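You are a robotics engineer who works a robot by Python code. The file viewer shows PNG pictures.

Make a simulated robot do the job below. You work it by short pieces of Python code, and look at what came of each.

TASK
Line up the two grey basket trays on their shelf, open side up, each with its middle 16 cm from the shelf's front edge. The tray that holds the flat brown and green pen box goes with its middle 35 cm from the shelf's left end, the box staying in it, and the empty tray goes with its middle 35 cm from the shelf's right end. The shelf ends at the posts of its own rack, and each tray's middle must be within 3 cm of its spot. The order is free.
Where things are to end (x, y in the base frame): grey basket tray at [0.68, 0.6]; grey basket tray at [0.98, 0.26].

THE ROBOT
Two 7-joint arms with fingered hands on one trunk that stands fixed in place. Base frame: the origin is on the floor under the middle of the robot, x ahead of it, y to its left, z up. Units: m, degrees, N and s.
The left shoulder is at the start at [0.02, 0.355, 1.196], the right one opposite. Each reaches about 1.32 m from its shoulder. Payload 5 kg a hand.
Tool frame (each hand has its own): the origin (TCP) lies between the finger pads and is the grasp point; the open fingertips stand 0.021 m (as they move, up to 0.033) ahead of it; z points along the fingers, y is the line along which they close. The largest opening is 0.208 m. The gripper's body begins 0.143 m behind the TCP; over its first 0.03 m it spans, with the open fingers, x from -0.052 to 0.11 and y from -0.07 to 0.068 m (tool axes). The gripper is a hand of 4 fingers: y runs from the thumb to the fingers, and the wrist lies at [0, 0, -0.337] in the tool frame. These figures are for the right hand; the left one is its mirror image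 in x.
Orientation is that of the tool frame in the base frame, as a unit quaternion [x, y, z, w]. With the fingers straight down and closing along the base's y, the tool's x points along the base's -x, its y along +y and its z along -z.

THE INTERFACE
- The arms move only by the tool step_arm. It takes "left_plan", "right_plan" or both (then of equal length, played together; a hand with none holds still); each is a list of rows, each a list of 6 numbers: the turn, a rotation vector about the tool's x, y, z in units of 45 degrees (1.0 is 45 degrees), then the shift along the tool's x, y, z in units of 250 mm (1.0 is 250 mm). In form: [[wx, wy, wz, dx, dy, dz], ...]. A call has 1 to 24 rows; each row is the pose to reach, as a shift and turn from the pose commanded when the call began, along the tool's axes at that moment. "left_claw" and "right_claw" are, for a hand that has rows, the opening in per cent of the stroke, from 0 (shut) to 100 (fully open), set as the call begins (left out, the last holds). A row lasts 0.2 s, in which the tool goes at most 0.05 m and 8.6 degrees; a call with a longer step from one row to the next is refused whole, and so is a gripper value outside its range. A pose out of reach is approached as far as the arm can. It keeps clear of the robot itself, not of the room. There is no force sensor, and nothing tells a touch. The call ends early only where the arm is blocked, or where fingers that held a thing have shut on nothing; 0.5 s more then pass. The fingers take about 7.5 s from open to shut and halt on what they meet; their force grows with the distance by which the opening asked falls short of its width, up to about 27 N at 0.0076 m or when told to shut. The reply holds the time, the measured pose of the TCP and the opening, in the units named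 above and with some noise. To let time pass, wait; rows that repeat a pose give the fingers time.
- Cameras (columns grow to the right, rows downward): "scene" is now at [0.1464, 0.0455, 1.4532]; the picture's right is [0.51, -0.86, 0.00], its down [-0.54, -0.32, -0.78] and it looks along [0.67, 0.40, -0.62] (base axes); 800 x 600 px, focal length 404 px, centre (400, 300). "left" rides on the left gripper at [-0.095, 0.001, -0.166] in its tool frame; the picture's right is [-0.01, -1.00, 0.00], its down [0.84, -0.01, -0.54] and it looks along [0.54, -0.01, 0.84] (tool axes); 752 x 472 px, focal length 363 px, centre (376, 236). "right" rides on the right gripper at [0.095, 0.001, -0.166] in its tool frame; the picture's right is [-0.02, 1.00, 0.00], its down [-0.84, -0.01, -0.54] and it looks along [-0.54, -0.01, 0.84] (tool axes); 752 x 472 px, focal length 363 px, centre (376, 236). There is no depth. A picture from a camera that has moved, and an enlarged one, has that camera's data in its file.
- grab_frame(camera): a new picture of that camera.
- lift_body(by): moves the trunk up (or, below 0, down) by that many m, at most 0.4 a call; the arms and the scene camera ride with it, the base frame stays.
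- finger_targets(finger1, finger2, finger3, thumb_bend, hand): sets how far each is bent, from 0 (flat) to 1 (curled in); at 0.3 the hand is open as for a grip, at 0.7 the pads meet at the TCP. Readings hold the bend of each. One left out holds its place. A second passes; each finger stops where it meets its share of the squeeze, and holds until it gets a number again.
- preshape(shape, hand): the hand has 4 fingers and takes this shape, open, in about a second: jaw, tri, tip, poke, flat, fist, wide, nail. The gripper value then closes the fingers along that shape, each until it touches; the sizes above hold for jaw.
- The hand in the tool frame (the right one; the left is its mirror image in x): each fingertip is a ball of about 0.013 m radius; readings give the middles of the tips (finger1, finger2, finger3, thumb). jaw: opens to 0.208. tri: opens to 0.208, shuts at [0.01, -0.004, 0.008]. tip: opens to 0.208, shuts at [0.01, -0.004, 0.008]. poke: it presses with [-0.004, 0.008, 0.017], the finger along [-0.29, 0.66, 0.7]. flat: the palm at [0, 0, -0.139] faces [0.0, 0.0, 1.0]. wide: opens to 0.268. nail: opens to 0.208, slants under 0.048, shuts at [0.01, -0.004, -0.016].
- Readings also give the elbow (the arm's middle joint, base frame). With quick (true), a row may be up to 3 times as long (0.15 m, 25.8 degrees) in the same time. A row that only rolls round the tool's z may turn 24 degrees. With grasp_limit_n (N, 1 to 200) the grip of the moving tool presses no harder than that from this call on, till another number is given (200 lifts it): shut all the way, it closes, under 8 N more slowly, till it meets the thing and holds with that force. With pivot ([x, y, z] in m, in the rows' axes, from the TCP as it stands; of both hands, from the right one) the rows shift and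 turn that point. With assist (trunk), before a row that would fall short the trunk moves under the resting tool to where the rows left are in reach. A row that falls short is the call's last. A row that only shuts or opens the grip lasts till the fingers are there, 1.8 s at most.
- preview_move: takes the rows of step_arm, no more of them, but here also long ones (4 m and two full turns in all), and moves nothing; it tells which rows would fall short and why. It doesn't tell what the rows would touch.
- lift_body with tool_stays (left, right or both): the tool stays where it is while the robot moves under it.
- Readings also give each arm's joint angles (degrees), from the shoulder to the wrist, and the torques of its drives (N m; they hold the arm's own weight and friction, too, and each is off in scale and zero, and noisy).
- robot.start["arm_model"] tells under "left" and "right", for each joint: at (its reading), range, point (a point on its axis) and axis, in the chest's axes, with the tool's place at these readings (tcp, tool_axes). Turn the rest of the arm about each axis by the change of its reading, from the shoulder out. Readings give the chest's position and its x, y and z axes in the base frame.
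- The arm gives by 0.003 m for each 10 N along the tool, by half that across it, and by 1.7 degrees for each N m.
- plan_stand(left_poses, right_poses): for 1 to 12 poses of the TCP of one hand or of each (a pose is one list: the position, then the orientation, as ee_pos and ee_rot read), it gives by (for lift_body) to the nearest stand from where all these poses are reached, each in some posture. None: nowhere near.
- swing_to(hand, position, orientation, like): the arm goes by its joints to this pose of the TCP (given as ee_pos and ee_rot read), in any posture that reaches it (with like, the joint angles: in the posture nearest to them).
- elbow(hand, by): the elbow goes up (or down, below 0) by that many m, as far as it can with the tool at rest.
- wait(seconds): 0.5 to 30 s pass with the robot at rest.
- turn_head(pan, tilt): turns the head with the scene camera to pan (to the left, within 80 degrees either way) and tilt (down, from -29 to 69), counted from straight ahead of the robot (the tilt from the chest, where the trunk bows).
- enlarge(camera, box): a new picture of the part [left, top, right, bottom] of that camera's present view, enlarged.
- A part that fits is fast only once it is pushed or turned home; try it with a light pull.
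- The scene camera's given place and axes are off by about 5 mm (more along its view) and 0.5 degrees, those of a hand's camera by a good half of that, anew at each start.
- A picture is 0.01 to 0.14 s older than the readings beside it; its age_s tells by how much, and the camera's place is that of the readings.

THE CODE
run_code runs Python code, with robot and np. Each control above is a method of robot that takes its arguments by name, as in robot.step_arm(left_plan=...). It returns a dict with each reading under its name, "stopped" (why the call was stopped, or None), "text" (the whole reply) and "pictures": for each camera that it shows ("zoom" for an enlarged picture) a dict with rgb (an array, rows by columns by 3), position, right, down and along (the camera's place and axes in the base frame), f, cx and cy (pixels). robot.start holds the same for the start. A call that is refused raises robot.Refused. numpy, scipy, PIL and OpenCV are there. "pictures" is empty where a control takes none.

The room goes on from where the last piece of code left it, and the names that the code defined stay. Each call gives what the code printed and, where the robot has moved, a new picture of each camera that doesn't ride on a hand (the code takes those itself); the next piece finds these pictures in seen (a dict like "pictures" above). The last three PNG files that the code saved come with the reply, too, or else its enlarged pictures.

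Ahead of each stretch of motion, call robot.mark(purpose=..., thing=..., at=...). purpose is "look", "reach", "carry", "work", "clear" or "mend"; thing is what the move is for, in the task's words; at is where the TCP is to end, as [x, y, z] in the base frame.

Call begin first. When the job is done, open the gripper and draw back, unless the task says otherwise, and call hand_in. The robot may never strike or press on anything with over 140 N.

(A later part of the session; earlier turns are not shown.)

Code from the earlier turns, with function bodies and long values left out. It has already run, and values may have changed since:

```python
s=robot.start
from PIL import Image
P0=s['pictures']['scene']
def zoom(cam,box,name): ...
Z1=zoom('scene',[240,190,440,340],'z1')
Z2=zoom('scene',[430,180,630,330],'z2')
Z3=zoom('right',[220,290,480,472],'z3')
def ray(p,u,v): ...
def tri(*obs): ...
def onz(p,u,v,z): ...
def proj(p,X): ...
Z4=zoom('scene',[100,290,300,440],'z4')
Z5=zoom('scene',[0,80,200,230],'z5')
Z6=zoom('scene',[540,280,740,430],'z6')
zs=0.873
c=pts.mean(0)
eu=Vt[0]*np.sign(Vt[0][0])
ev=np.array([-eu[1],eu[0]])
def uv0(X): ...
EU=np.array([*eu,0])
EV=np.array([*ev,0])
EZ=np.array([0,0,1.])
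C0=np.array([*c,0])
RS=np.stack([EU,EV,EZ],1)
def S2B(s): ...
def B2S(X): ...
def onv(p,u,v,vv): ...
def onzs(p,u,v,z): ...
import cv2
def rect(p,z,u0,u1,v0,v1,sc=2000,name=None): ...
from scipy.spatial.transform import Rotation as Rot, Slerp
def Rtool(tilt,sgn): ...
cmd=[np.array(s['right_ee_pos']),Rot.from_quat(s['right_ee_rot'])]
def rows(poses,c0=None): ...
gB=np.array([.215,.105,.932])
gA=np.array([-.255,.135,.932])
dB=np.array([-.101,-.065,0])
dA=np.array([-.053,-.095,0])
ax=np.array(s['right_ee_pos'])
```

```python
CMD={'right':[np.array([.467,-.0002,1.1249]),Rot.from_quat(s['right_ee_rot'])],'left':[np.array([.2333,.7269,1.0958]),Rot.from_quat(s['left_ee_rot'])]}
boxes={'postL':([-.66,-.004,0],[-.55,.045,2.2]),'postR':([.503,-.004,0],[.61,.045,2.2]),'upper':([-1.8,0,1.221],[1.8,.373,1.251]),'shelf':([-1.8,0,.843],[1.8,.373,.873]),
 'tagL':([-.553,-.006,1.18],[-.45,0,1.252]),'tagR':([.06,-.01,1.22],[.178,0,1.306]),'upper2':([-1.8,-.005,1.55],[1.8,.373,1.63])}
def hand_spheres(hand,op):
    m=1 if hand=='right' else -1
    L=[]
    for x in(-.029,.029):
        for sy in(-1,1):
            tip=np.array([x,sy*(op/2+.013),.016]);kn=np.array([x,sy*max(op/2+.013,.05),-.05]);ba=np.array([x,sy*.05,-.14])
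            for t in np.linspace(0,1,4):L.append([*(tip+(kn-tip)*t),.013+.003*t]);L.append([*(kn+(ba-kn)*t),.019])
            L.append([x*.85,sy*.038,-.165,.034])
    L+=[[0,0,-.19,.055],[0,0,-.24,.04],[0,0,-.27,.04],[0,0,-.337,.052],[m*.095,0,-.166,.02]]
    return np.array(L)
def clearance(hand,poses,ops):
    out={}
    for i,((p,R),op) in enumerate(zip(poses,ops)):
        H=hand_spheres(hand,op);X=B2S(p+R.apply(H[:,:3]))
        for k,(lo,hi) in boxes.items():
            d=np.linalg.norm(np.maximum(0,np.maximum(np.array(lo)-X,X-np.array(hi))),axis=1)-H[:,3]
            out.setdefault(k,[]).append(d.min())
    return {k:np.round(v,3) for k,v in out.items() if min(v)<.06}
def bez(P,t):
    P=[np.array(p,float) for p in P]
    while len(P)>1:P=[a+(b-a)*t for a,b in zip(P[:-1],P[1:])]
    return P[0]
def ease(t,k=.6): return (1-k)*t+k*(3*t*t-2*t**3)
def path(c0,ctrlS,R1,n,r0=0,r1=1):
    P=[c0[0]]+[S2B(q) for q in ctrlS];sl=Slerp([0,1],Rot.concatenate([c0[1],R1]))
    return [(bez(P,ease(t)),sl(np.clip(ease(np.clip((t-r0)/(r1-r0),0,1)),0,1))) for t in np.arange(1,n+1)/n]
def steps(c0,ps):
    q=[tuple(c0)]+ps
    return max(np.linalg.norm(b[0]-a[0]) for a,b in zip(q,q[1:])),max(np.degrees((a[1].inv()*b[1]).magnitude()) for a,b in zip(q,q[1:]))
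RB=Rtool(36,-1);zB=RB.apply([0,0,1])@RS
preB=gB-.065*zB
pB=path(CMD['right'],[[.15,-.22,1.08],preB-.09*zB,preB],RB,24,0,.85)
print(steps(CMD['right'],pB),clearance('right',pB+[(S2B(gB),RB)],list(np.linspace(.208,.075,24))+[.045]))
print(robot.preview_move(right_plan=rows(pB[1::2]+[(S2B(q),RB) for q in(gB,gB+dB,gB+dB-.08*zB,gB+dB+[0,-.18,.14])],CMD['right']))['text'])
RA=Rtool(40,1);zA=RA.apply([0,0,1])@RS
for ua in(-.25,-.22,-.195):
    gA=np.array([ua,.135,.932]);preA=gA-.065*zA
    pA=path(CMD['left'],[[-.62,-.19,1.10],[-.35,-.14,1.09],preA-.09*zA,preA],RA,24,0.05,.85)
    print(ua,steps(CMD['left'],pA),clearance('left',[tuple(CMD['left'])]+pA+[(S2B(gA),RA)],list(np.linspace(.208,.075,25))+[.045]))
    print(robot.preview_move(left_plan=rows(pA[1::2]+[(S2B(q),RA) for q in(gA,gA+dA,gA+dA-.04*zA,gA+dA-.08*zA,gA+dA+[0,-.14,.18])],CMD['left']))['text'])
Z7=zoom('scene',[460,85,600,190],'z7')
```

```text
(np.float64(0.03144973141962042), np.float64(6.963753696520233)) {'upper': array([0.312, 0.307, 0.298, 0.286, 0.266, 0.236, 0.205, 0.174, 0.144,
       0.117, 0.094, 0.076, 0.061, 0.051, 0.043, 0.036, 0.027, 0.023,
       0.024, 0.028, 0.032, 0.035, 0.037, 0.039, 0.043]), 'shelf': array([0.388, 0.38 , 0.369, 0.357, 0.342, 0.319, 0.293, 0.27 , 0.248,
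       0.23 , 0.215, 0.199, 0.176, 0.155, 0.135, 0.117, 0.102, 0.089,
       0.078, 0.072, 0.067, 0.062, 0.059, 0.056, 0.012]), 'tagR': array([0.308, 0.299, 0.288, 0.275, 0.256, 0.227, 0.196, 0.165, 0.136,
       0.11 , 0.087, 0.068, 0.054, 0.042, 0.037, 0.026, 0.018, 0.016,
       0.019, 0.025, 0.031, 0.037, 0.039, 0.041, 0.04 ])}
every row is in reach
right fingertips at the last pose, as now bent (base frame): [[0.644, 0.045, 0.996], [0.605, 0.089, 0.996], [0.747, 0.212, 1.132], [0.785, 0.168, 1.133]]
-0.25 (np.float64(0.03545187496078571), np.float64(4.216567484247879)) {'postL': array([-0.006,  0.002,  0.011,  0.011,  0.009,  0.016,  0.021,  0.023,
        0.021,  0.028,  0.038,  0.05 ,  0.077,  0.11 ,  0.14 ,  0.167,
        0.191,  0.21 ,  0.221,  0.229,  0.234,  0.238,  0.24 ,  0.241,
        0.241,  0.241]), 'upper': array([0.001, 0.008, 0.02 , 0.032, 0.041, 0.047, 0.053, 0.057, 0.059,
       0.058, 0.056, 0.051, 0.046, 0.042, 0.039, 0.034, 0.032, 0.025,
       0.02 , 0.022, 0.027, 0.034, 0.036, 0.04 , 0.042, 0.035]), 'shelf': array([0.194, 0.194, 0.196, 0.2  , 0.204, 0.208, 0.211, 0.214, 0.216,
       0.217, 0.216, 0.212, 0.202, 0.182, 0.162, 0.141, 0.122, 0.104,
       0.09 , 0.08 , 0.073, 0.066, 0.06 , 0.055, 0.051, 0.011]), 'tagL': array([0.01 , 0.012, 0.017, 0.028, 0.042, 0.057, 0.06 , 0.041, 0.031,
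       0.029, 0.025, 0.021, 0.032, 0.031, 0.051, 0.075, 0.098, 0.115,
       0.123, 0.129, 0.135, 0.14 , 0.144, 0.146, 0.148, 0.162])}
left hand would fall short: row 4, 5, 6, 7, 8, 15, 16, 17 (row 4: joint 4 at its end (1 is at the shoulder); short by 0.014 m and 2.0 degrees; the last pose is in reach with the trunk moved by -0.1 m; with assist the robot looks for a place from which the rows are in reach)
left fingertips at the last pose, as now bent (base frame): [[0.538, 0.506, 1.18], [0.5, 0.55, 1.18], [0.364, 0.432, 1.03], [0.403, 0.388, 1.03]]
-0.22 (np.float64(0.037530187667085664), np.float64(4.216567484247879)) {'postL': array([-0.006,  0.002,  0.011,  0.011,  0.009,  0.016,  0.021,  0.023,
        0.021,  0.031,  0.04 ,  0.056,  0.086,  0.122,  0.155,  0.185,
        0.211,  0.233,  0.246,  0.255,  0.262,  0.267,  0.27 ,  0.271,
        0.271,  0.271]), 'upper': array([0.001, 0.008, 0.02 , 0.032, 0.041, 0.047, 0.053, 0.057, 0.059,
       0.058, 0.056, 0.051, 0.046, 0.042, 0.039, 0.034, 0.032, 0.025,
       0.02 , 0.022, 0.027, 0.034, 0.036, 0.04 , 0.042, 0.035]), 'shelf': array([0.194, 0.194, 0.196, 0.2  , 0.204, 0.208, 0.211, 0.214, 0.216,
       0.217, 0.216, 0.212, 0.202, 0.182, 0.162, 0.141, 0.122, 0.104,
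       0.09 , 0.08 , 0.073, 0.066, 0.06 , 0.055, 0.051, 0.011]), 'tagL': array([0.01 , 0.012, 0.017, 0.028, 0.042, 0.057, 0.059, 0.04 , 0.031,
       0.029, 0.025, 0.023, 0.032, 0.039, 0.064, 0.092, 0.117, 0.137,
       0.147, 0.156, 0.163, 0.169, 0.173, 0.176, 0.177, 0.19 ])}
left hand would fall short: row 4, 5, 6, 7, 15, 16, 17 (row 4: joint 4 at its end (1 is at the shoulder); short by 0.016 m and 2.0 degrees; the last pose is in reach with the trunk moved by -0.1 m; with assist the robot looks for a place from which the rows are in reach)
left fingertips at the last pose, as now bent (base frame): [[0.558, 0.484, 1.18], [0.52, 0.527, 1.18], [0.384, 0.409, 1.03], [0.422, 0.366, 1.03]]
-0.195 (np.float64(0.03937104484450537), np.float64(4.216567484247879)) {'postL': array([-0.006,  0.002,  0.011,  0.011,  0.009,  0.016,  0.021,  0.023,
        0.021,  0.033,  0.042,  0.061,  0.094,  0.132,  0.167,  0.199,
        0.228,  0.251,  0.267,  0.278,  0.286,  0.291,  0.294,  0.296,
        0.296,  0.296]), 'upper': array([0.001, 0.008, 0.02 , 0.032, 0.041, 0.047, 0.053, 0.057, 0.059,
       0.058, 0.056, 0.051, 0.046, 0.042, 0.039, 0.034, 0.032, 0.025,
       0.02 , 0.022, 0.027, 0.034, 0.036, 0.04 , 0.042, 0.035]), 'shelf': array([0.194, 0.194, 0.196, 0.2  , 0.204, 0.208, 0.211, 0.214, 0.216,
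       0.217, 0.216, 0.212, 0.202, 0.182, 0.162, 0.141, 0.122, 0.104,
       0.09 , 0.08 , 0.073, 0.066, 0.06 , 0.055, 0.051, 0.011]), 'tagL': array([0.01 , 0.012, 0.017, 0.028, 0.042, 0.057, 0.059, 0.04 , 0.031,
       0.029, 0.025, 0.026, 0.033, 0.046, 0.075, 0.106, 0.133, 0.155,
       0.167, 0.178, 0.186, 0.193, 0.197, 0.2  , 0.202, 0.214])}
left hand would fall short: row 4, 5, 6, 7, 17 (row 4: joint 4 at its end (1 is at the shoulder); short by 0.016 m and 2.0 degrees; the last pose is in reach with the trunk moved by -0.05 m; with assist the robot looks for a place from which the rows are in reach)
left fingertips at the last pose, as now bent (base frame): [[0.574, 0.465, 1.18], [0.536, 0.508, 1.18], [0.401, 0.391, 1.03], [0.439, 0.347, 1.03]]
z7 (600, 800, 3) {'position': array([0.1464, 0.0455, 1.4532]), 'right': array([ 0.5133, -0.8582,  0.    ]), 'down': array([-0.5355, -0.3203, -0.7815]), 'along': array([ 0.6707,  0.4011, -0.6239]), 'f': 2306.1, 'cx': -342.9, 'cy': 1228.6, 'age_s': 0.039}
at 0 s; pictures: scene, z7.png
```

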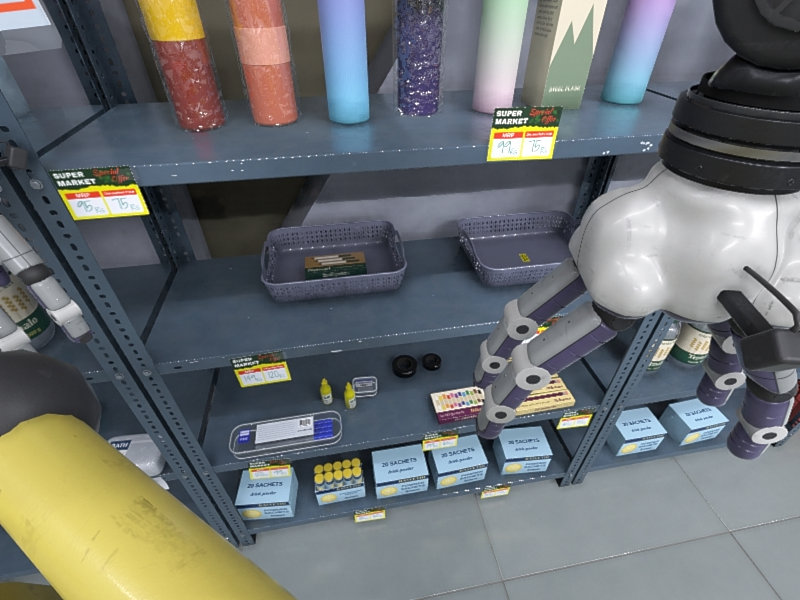

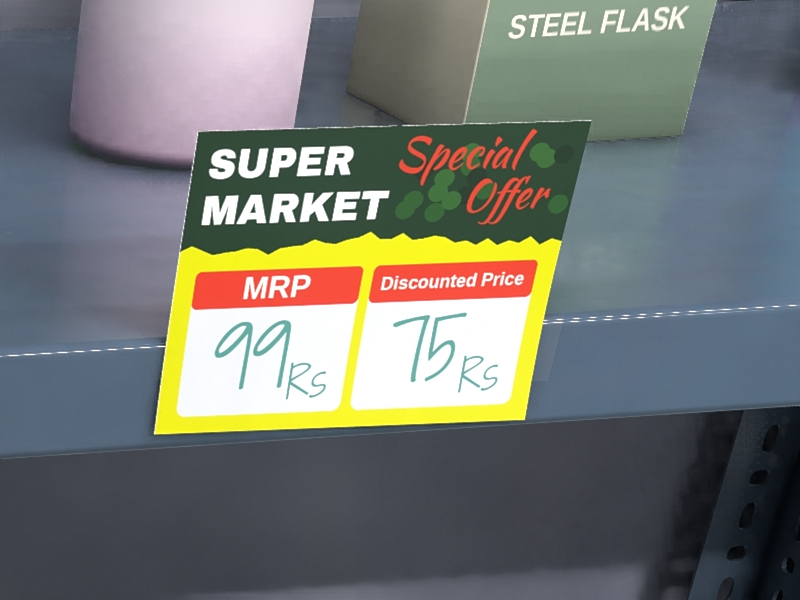

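```python
def go(hand,ps,claw=None,**kw):
    a={hand+'_plan':rows(ps,CMD[hand])}
    if claw is not None:a[hand+'_claw']=claw
    r=robot.step_arm(**a,**kw)
    p=np.array(r[hand+'_ee_pos']);R=Rot.from_quat(r[hand+'_ee_rot'])
    print('stopped',r['stopped'],'t',r['time'],'tcp',B2S(p),'err',(p-ps[-1][0])@RS,np.degrees((ps[-1][1].inv()*R).as_rotvec()),'open',r[hand+'_opening'])
    print(r[hand+'_joint angles'],r[hand+'_joint torques'],B2S(r[hand+'_elbow']),r[hand+'_fingertips'],r['chest position'])
    if r['stopped'] is None: CMD[hand]=[ps[-1][0].copy(),ps[-1][1]]
    else: print(r['text'])
    return r
RB=Rtool(38,-1);zB=RB.apply([0,0,1])@RS
preB=gB-.065*zB
pB=path(CMD['right'],[[.15,-.25,1.05],preB+[0,-.075,.04],preB],RB,24,0,.85)
cl=clearance('right',pB,list(np.linspace(.208,.075,24)));print(steps(CMD['right'],pB),cl)
pv=robot.preview_move(right_plan=rows(pB,CMD['right']))['text'];print(pv)
if pv.startswith('every') and min(v.min() for v in cl.values())>.035:
    robot.mark(purpose='reach',thing='empty grey basket tray',at=list(map(float,S2B(gB))))
    r=go('right',pB,claw=22)
    H1=robot.grab_frame(camera='right')['pictures']['right'];Image.fromarray(H1['rgb']).save('h1.png')
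    Z8=zoom('scene',[420,170,620,320],'z8')
```

```text
(np.float64(0.031086635943182103), np.float64(6.993698947288911)) {'upper': array([0.314, 0.312, 0.304, 0.294, 0.279, 0.253, 0.225, 0.197, 0.171,
       0.146, 0.125, 0.108, 0.094, 0.083, 0.074, 0.064, 0.055, 0.049,
       0.046, 0.046, 0.046, 0.047, 0.048, 0.047]), 'shelf': array([0.389, 0.381, 0.371, 0.358, 0.344, 0.32 , 0.293, 0.267, 0.243,
       0.221, 0.202, 0.188, 0.172, 0.149, 0.127, 0.107, 0.09 , 0.076,
       0.066, 0.06 , 0.057, 0.055, 0.054, 0.054]), 'tagR': array([0.31 , 0.303, 0.295, 0.285, 0.268, 0.244, 0.216, 0.189, 0.163,
       0.139, 0.118, 0.1  , 0.086, 0.075, 0.067, 0.055, 0.047, 0.042,
       0.04 , 0.041, 0.043, 0.045, 0.048, 0.048])}
every row is in reach
right fingertips at the last pose, as now bent (base frame): [[0.866, 0.105, 0.903], [0.828, 0.149, 0.903], [0.966, 0.269, 1.046], [1.005, 0.225, 1.047]]
stopped None t 5.3 tcp [0.2162 0.0638 0.981 ] err [ 0.0012 -0.0012 -0.0022] [-0.1435  0.103   0.0213] open 0.0455
[106.6, 3.3, -109.8, 71.3, -86.9, 44.2, 31.4] [70.33, 6.65, 25.72, -10.41, -1.09, -2.43, 0.34] [ 0.3548 -0.5883  1.3272] [[0.0295, 0.0355, 0.008], [-0.0283, 0.035, 0.0088], [-0.0293, -0.035, 0.0079], [0.0291, -0.0359, 0.008]] [-0.0009, -0.0008, 1.1968]
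z8 (600, 800, 3) {'position': array([0.1464, 0.0453, 1.4541]), 'right': array([ 0.5133, -0.8582, -0.0001]), 'down': array([-0.5355, -0.3202, -0.7815]), 'along': array([ 0.6707,  0.4012, -0.6239]), 'f': 1614.3, 'cx': -80.0, 'cy': 520.0, 'age_s': 0.02}
at 5 s; pictures: scene, h1.png, z8.png
```

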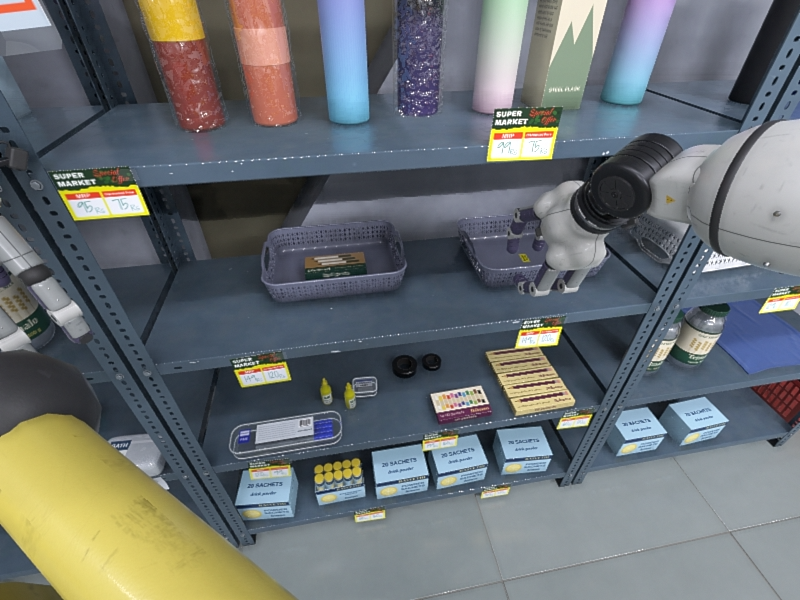

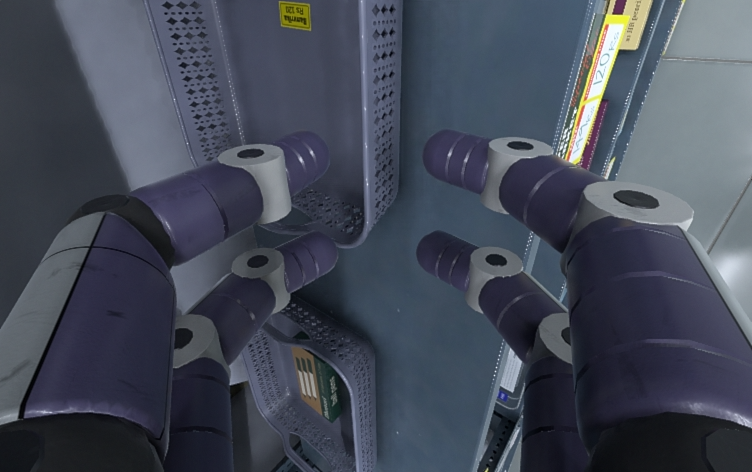

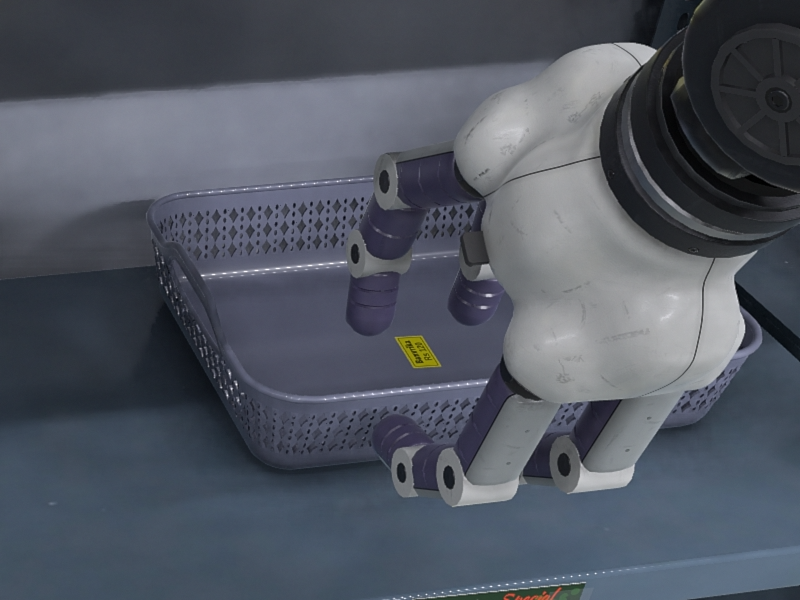

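```python
print('rim',proj(H1,S2B([[.215,.1015,.937],[.28,.1015,.937],[.18,.1015,.937]])),'rimA',proj(H1,S2B([[-.1,.131,.937],[-.25,.131,.937]])))
x,e=tri((H1,295,16),(Z8,418,352));print('sticker',B2S(x),e)
x,e=tri((H1,398,311),(Z8,52,503));print('speck',B2S(x),e)
p=np.array(r['right_ee_pos']);R=Rot.from_quat(r['right_ee_rot'])
def ontx(P,u,v,xx):
    o,d=ray(P,u,v);o=R.inv().apply(o-p);d=R.inv().apply(d);return o+d*(xx-o[0])/d[0]
print(ontx(H1,520,146,.044),ontx(H1,636,198,.045),ontx(H1,251,153,.044),ontx(Z8,401,472,-.044),ontx(Z8,448,476,-.045),ontx(Z8,355,254,-.044),ontx(Z8,384,181,-.045))
Z9=zoom('right',[250,60,520,260],'z9')
```

```text
rim [[371.917  172.5857]
 [369.422   65.5835]
 [372.9823 218.2725]] rimA [[358.0777 417.7318]
 [362.6244 479.1123]]
sticker [0.302  0.2311 0.8731] [0.0005, 0.0005]
speck [0.0251 0.1217 0.8696] [0.0015, 0.0015]
[ 0.044   0.0589 -0.0247] [ 0.045   0.0758 -0.0737] [ 0.044  -0.0495 -0.028 ] [-0.044   0.0633 -0.0259] [-0.045   0.0794 -0.0764] [-0.044  -0.0553 -0.0271] [-0.045  -0.0724 -0.0781]
z9 (472, 752, 3) {'position': array([0.895 , 0.0433, 1.1132]), 'right': array([-0.606 , -0.5077, -0.6124]), 'down': array([-0.7945,  0.4243,  0.4344]), 'along': array([ 0.0393,  0.7498, -0.6605]), 'f': 856.9, 'cx': 354.8, 'cy': 415.4, 'age_s': 0.035}
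at 5 s; pictures: z9.png
```

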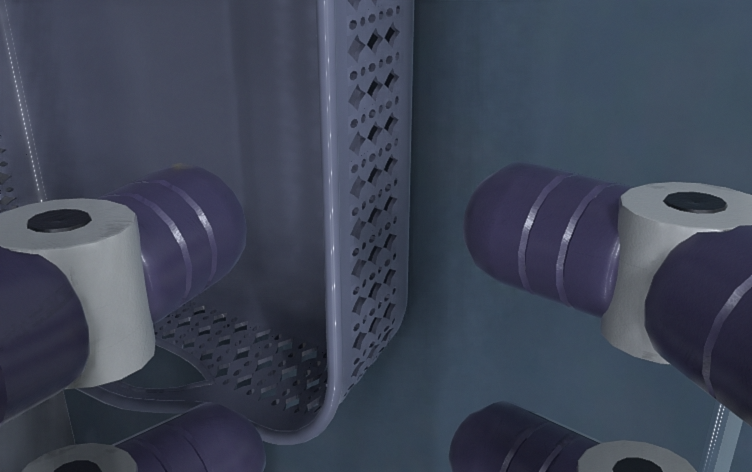

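```python
gB=np.array([.215,.104,.926])
r=go('right',path(CMD['right'],[gB],RB,5))
r=go('right',[tuple(CMD['right'])],claw=0,grasp_limit_n=5)
print(r['text'])
H2=robot.grab_frame(camera='right')['pictures']['right'];Image.fromarray(H2['rgb']).save('h2.png')
Z8=zoom('scene',[420,170,620,320],'z8')
```

```text
stopped None t 6.8 tcp [0.2156 0.103  0.9247] err [ 0.0006 -0.001  -0.0013] [-0.1435  0.103   0.0213] open 0.0455
[101.6, -1.6, -111.2, 62.3, -86.0, 41.8, 27.2] [71.55, 4.55, 25.13, -8.74, -0.88, -2.59, 0.29] [ 0.3277 -0.5516  1.2847] [[0.0295, 0.0355, 0.008], [-0.0283, 0.035, 0.0088], [-0.0293, -0.035, 0.0079], [0.0291, -0.0359, 0.008]] [0.0002, 0.0006, 1.1945]
stopped None t 8.9 tcp [0.2155 0.103  0.9244] err [ 0.0005 -0.001  -0.0016] [-0.1884  0.0044  0.0552] open 0.0002
[101.7, -1.6, -111.3, 62.3, -86.0, 41.9, 27.3] [72.45, 4.46, 24.87, -10.42, -0.93, -2.66, 0.35] [ 0.3277 -0.5516  1.2847] [[0.0288, 0.0141, 0.0082], [-0.0289, 0.0139, 0.0085], [-0.0291, -0.0126, 0.0083], [0.029, -0.0122, 0.0073]] [0.0002, 0.0007, 1.1945]
time: 8.9
left_ee_pos: [0.2332, 0.7266, 1.0954]
left_ee_rot: [0.0, 1.0, 0.0, 0.001]
left_opening: 0.2079
left_shape: jaw
left_bend: [0.3, 0.3, 0.3, 0.3]
left_fingertips: [[-0.029, 0.1173, 0.0078], [0.0299, 0.1168, 0.0081], [0.0283, -0.1174, 0.0079], [-0.0292, -0.117, 0.008]]
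left_joint angles: [61.5, 129.1, -43.1, 129.1, -61.3, 96.3, -81.1]
left_joint torques: [-5.46, 22.3, 24.33, -10.75, 0.04, -0.29, -0.04]
left_elbow: [-0.2323, 0.7658, 1.3626]
right_ee_pos: [0.9411, 0.2085, 0.9244]
right_ee_rot: [0.861, -0.392, 0.134, -0.295]
right_opening: 0.0002
right_shape: jaw
right_bend: [0.69, 0.69, 0.7, 0.7]
right_fingertips: [[0.0288, 0.0141, 0.0082], [-0.0289, 0.0139, 0.0085], [-0.0291, -0.0126, 0.0083], [0.029, -0.0122, 0.0073]]
right_joint angles: [101.7, -1.6, -111.3, 62.3, -86.0, 41.9, 27.3]
right_joint torques: [72.45, 4.46, 24.87, -10.42, -0.93, -2.66, 0.35]
right_elbow: [0.5216, -0.3064, 1.2847]
right joints allow a turn about the tool's z of: [160.0, -200.0]
trunk travel left (down, up): [-0.574, 0.047]
chest position: [0.0002, 0.0007, 1.1945]
chest axes: [[1.0, 0.0, -0.0009], [0.0, 1.0, 0.0], [0.0009, 0.0, 1.0]]
head pan, tilt: [30.9, 38.6]
z8 (600, 800, 3) {'position': array([0.1465, 0.0455, 1.4524]), 'right': array([ 0.5133, -0.8582,  0.    ]), 'down': array([-0.5355, -0.3203, -0.7814]), 'along': array([ 0.6706,  0.4011, -0.624 ]), 'f': 1614.3, 'cx': -80.0, 'cy': 520.0, 'age_s': 0.04}
at 9 s; pictures: scene, h2.png, z8.png
```

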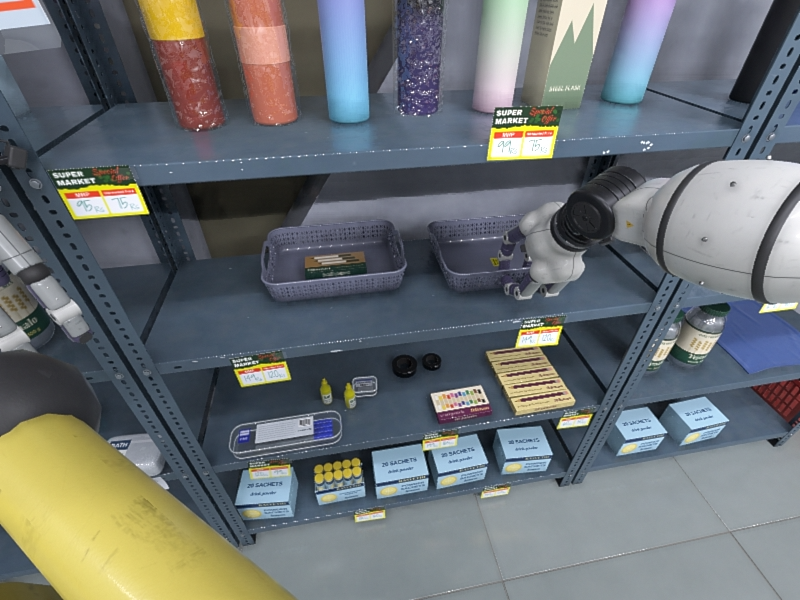

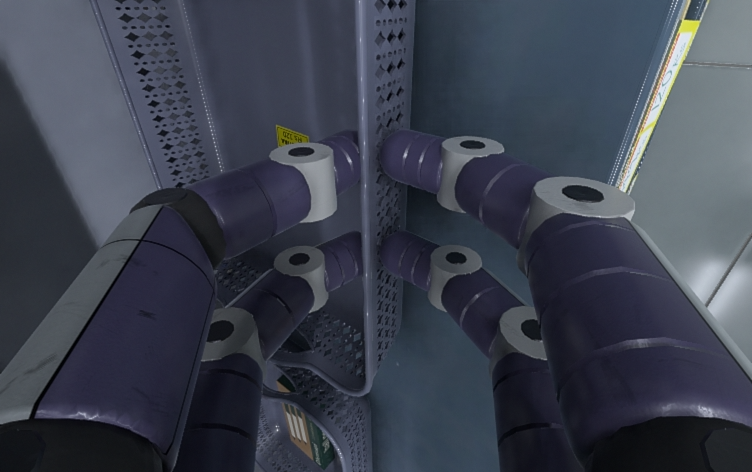

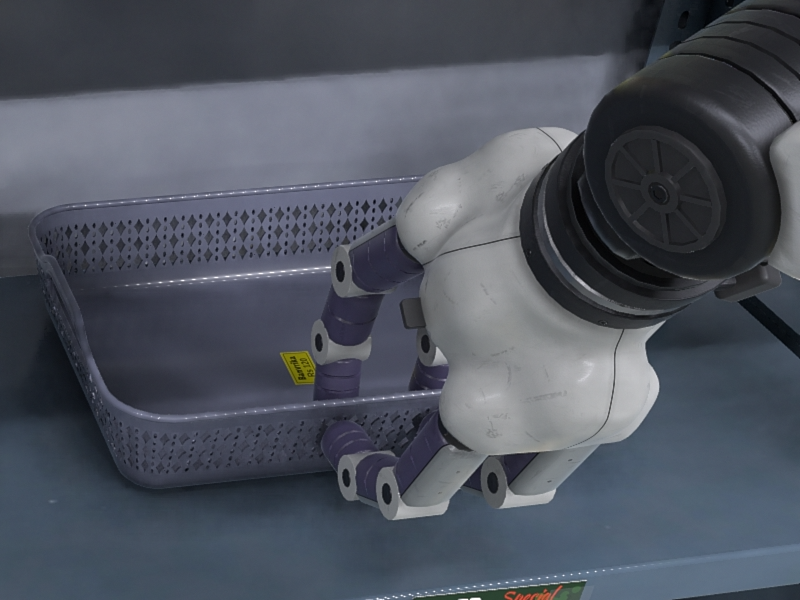

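```python
Z10=zoom('scene',[400,180,600,330],'z10')
rect(Z8,.938,0,.5,0.05,.42,name='ra.png')
rect(Z10,.938,0,.5,0.05,.42,name='rb.png')
rr=robot.grab_frame(camera='right');H3=rr['pictures']['right'];Image.fromarray(H3['rgb']).save('h3.png');print(rr['text'])
```

```text
z10 (600, 800, 3) {'position': array([0.1465, 0.0455, 1.4524]), 'right': array([ 0.5133, -0.8582,  0.    ]), 'down': array([-0.5355, -0.3203, -0.7814]), 'along': array([ 0.6706,  0.4011, -0.624 ]), 'f': 1614.3, 'cx': 0.0, 'cy': 480.0, 'age_s': 0.04}
taken
at 9 s; pictures: ra.png, rb.png, h3.png
```

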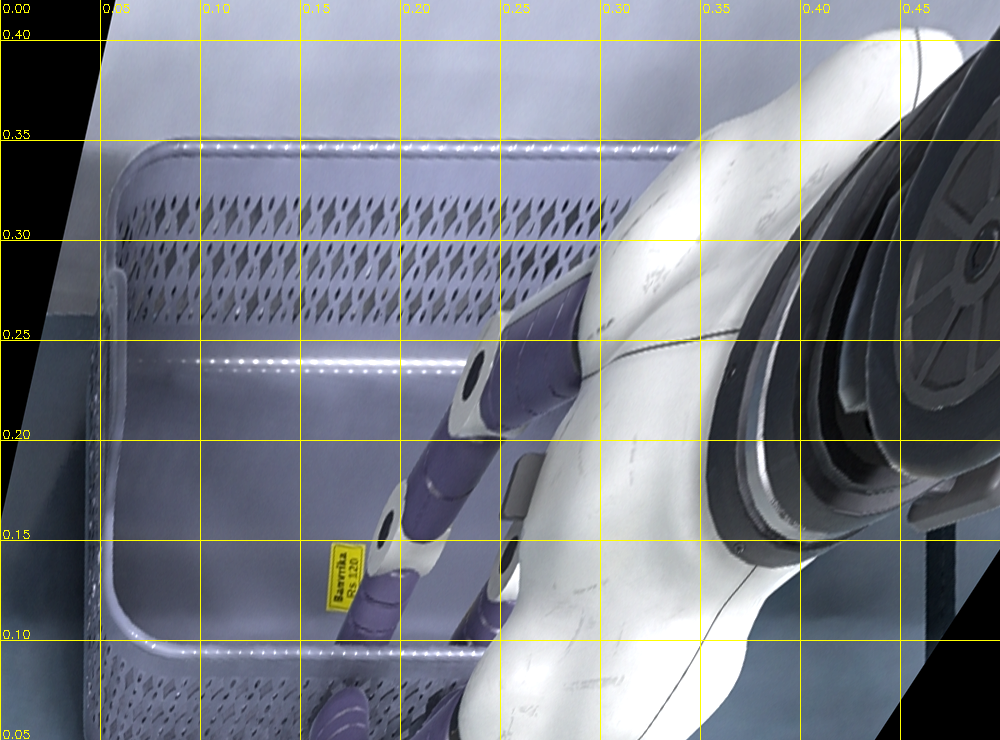

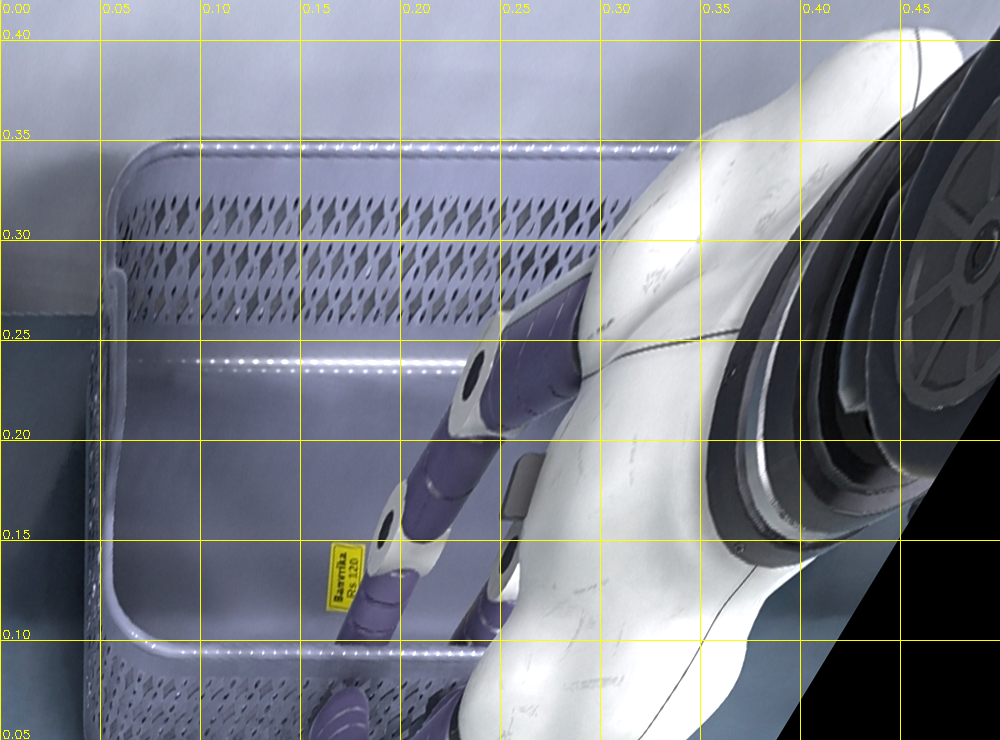

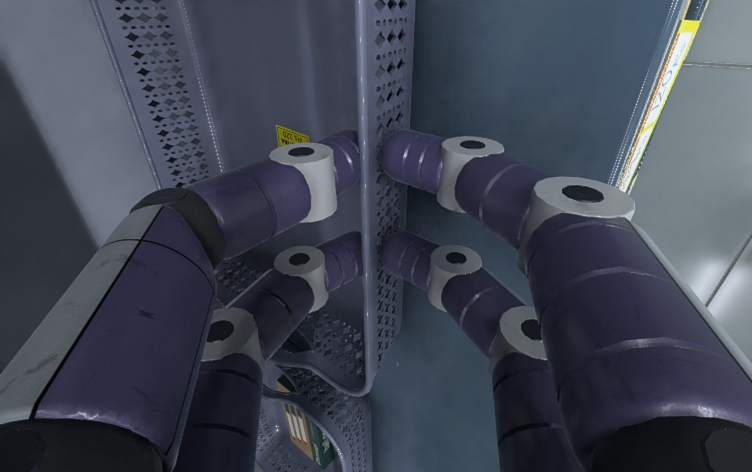

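```python
eB=gB+[-.018,-.058,.001]
robot.mark(purpose='carry',thing='empty grey basket tray',at=list(map(float,S2B(eB))))
r=go('right',path(CMD['right'],[eB],RB,7))
Z10=zoom('scene',[400,190,620,355],'z10')
rect(Z10,.938,-.05,.45,-.02,.38,name='rb.png')
H3=robot.grab_frame(camera='right')['pictures']['right'];Image.fromarray(H3['rgb']).save('h3.png')
```

```text
stopped None t 10.6 tcp [0.1973 0.0468 0.9252] err [ 0.0003  0.0008 -0.0018] [-0.0538  0.3002 -0.0466] open 0.0003
[105.9, 3.3, -114.1, 76.4, -92.6, 39.8, 39.6] [68.64, 5.46, 27.09, -10.89, -1.36, -2.55, 0.37] [ 0.3578 -0.5834  1.3183] [[0.0294, 0.015, 0.0082], [-0.0289, 0.0139, 0.0085], [-0.0291, -0.0126, 0.0083], [0.029, -0.0122, 0.0073]] [0.0002, 0.0006, 1.1945]
z10 (600, 800, 3) {'position': array([0.1464, 0.0453, 1.4525]), 'right': array([ 0.5132, -0.8582, -0.0001]), 'down': array([-0.5355, -0.3201, -0.7815]), 'along': array([ 0.6707,  0.4012, -0.6238]), 'f': 1467.5, 'cx': 0.0, 'cy': 400.0, 'age_s': 0.044}
at 11 s; pictures: scene, z10.png, rb.png, h3.png
```

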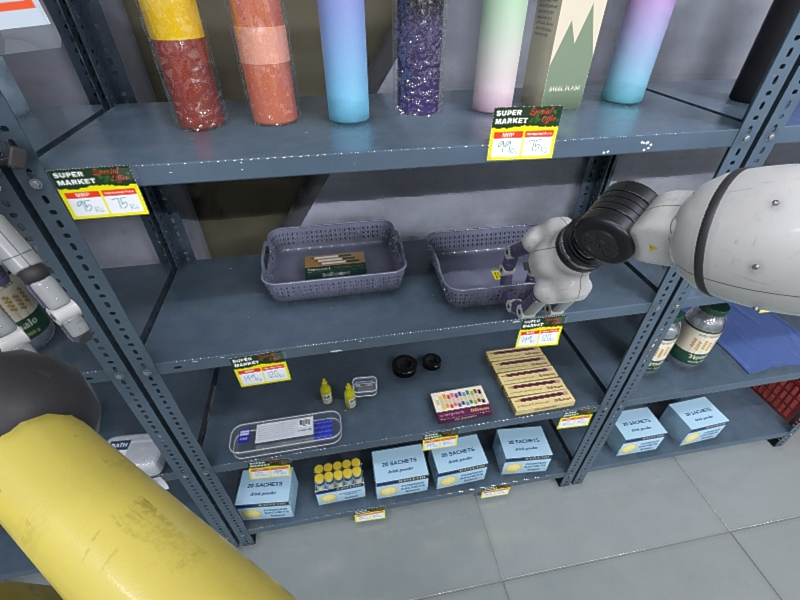

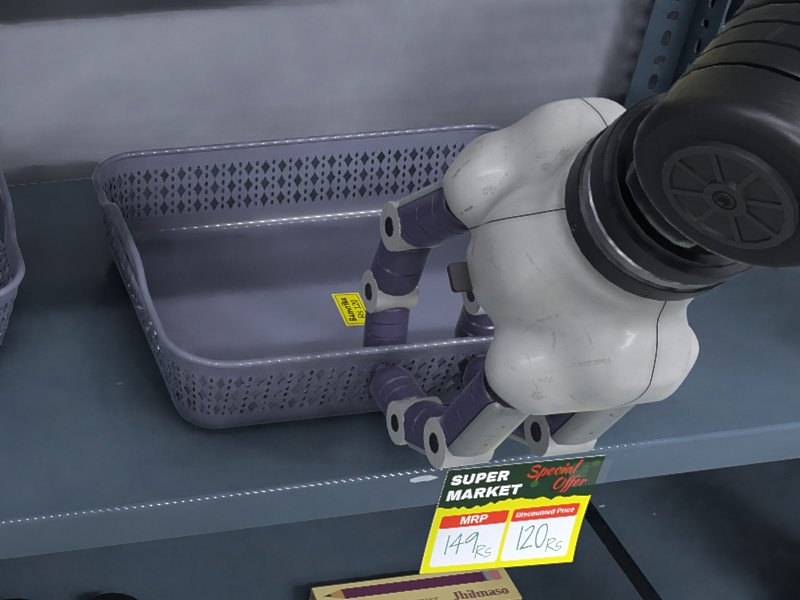

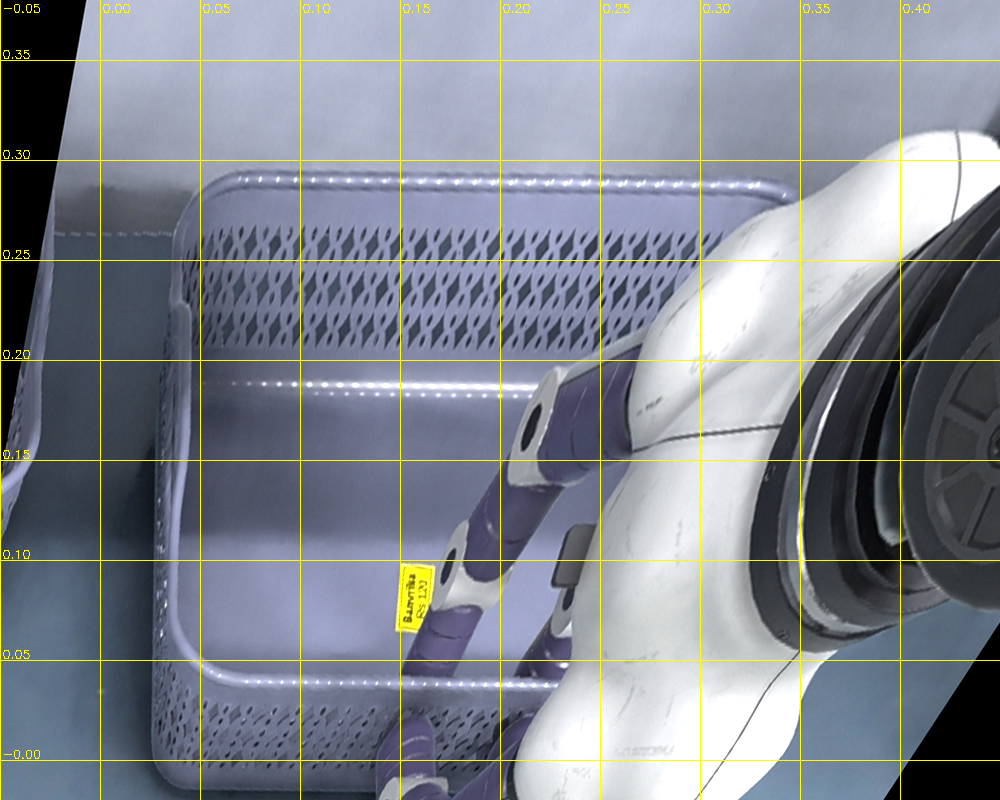

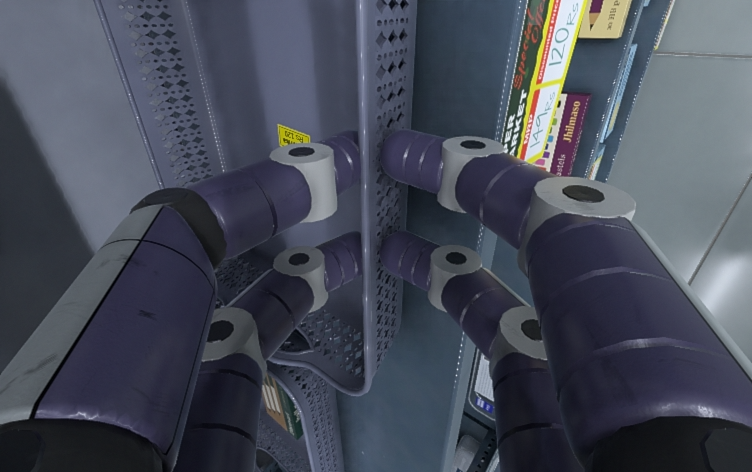

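```python
oB=np.array([.30,-.15,1.07])
pO=path(CMD['right'],[eB-.11*zB,eB-.15*zB,oB],RB,10)
pv=robot.preview_move(right_plan=rows(pO,CMD['right']))['text'];print(pv,steps(CMD['right'],pO),clearance('right',pO,[.045]*10))
if pv.startswith('every'):
    robot.mark(purpose='clear',thing='empty grey basket tray',at=list(map(float,S2B(oB))))
    r=go('right',[tuple(CMD['right'])],claw=20)
    r=go('right',pO)
    Z10=zoom('scene',[400,190,620,355],'z10')
    rect(Z10,.938,-.05,.45,-.02,.38,name='rb.png')
```

```text
every row is in reach
right fingertips at the last pose, as now bent (base frame): [[0.82, -0.048, 1.054], [0.783, -0.004, 1.053], [0.798, 0.01, 1.071], [0.836, -0.034, 1.07]] (np.float64(0.03420231070403591), np.float64(3.3734876747962076e-15)) {'shelf': array([0.021, 0.04 , 0.064, 0.089, 0.115, 0.139, 0.163, 0.185, 0.206,
       0.221])}
stopped None t 11.8 tcp [0.1966 0.0467 0.9256] err [-0.0004  0.0007 -0.0014] [ 0.0154  0.1228 -0.0959] open 0.041
[105.8, 3.3, -113.9, 76.2, -92.3, 39.9, 39.2] [67.72, 5.89, 26.79, -10.37, -1.25, -2.09, 0.21] [ 0.3568 -0.5865  1.3185] [[0.0293, 0.0328, 0.0078], [-0.0295, 0.0343, 0.0085], [-0.0293, -0.0342, 0.0087], [0.0285, -0.0335, 0.0097]] [0.0002, 0.0007, 1.1945]
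stopped None t 14.3 tcp [ 0.2987 -0.1509  1.0715] err [-0.0013 -0.0009  0.0015] [ 0.1229 -0.164   0.0029] open 0.041
[119.5, 28.8, -111.7, 102.4, -87.6, 45.5, 35.7] [58.73, -0.73, 29.32, -10.49, -1.38, -2.28, 0.48] [ 0.4648 -0.7926  1.4136] [[0.0293, 0.0328, 0.0078], [-0.0295, 0.0343, 0.0085], [-0.0293, -0.0342, 0.0087], [0.0285, -0.0335, 0.0097]] [0.0002, 0.0005, 1.1949]
z10 (600, 800, 3) {'position': array([0.1465, 0.0453, 1.4529]), 'right': array([ 0.5134, -0.8582, -0.0002]), 'down': array([-0.5354, -0.3201, -0.7816]), 'along': array([ 0.6707,  0.4013, -0.6238]), 'f': 1467.5, 'cx': 0.0, 'cy': 400.0, 'age_s': 0.037}
at 14 s; pictures: scene, z10.png, rb.png
```

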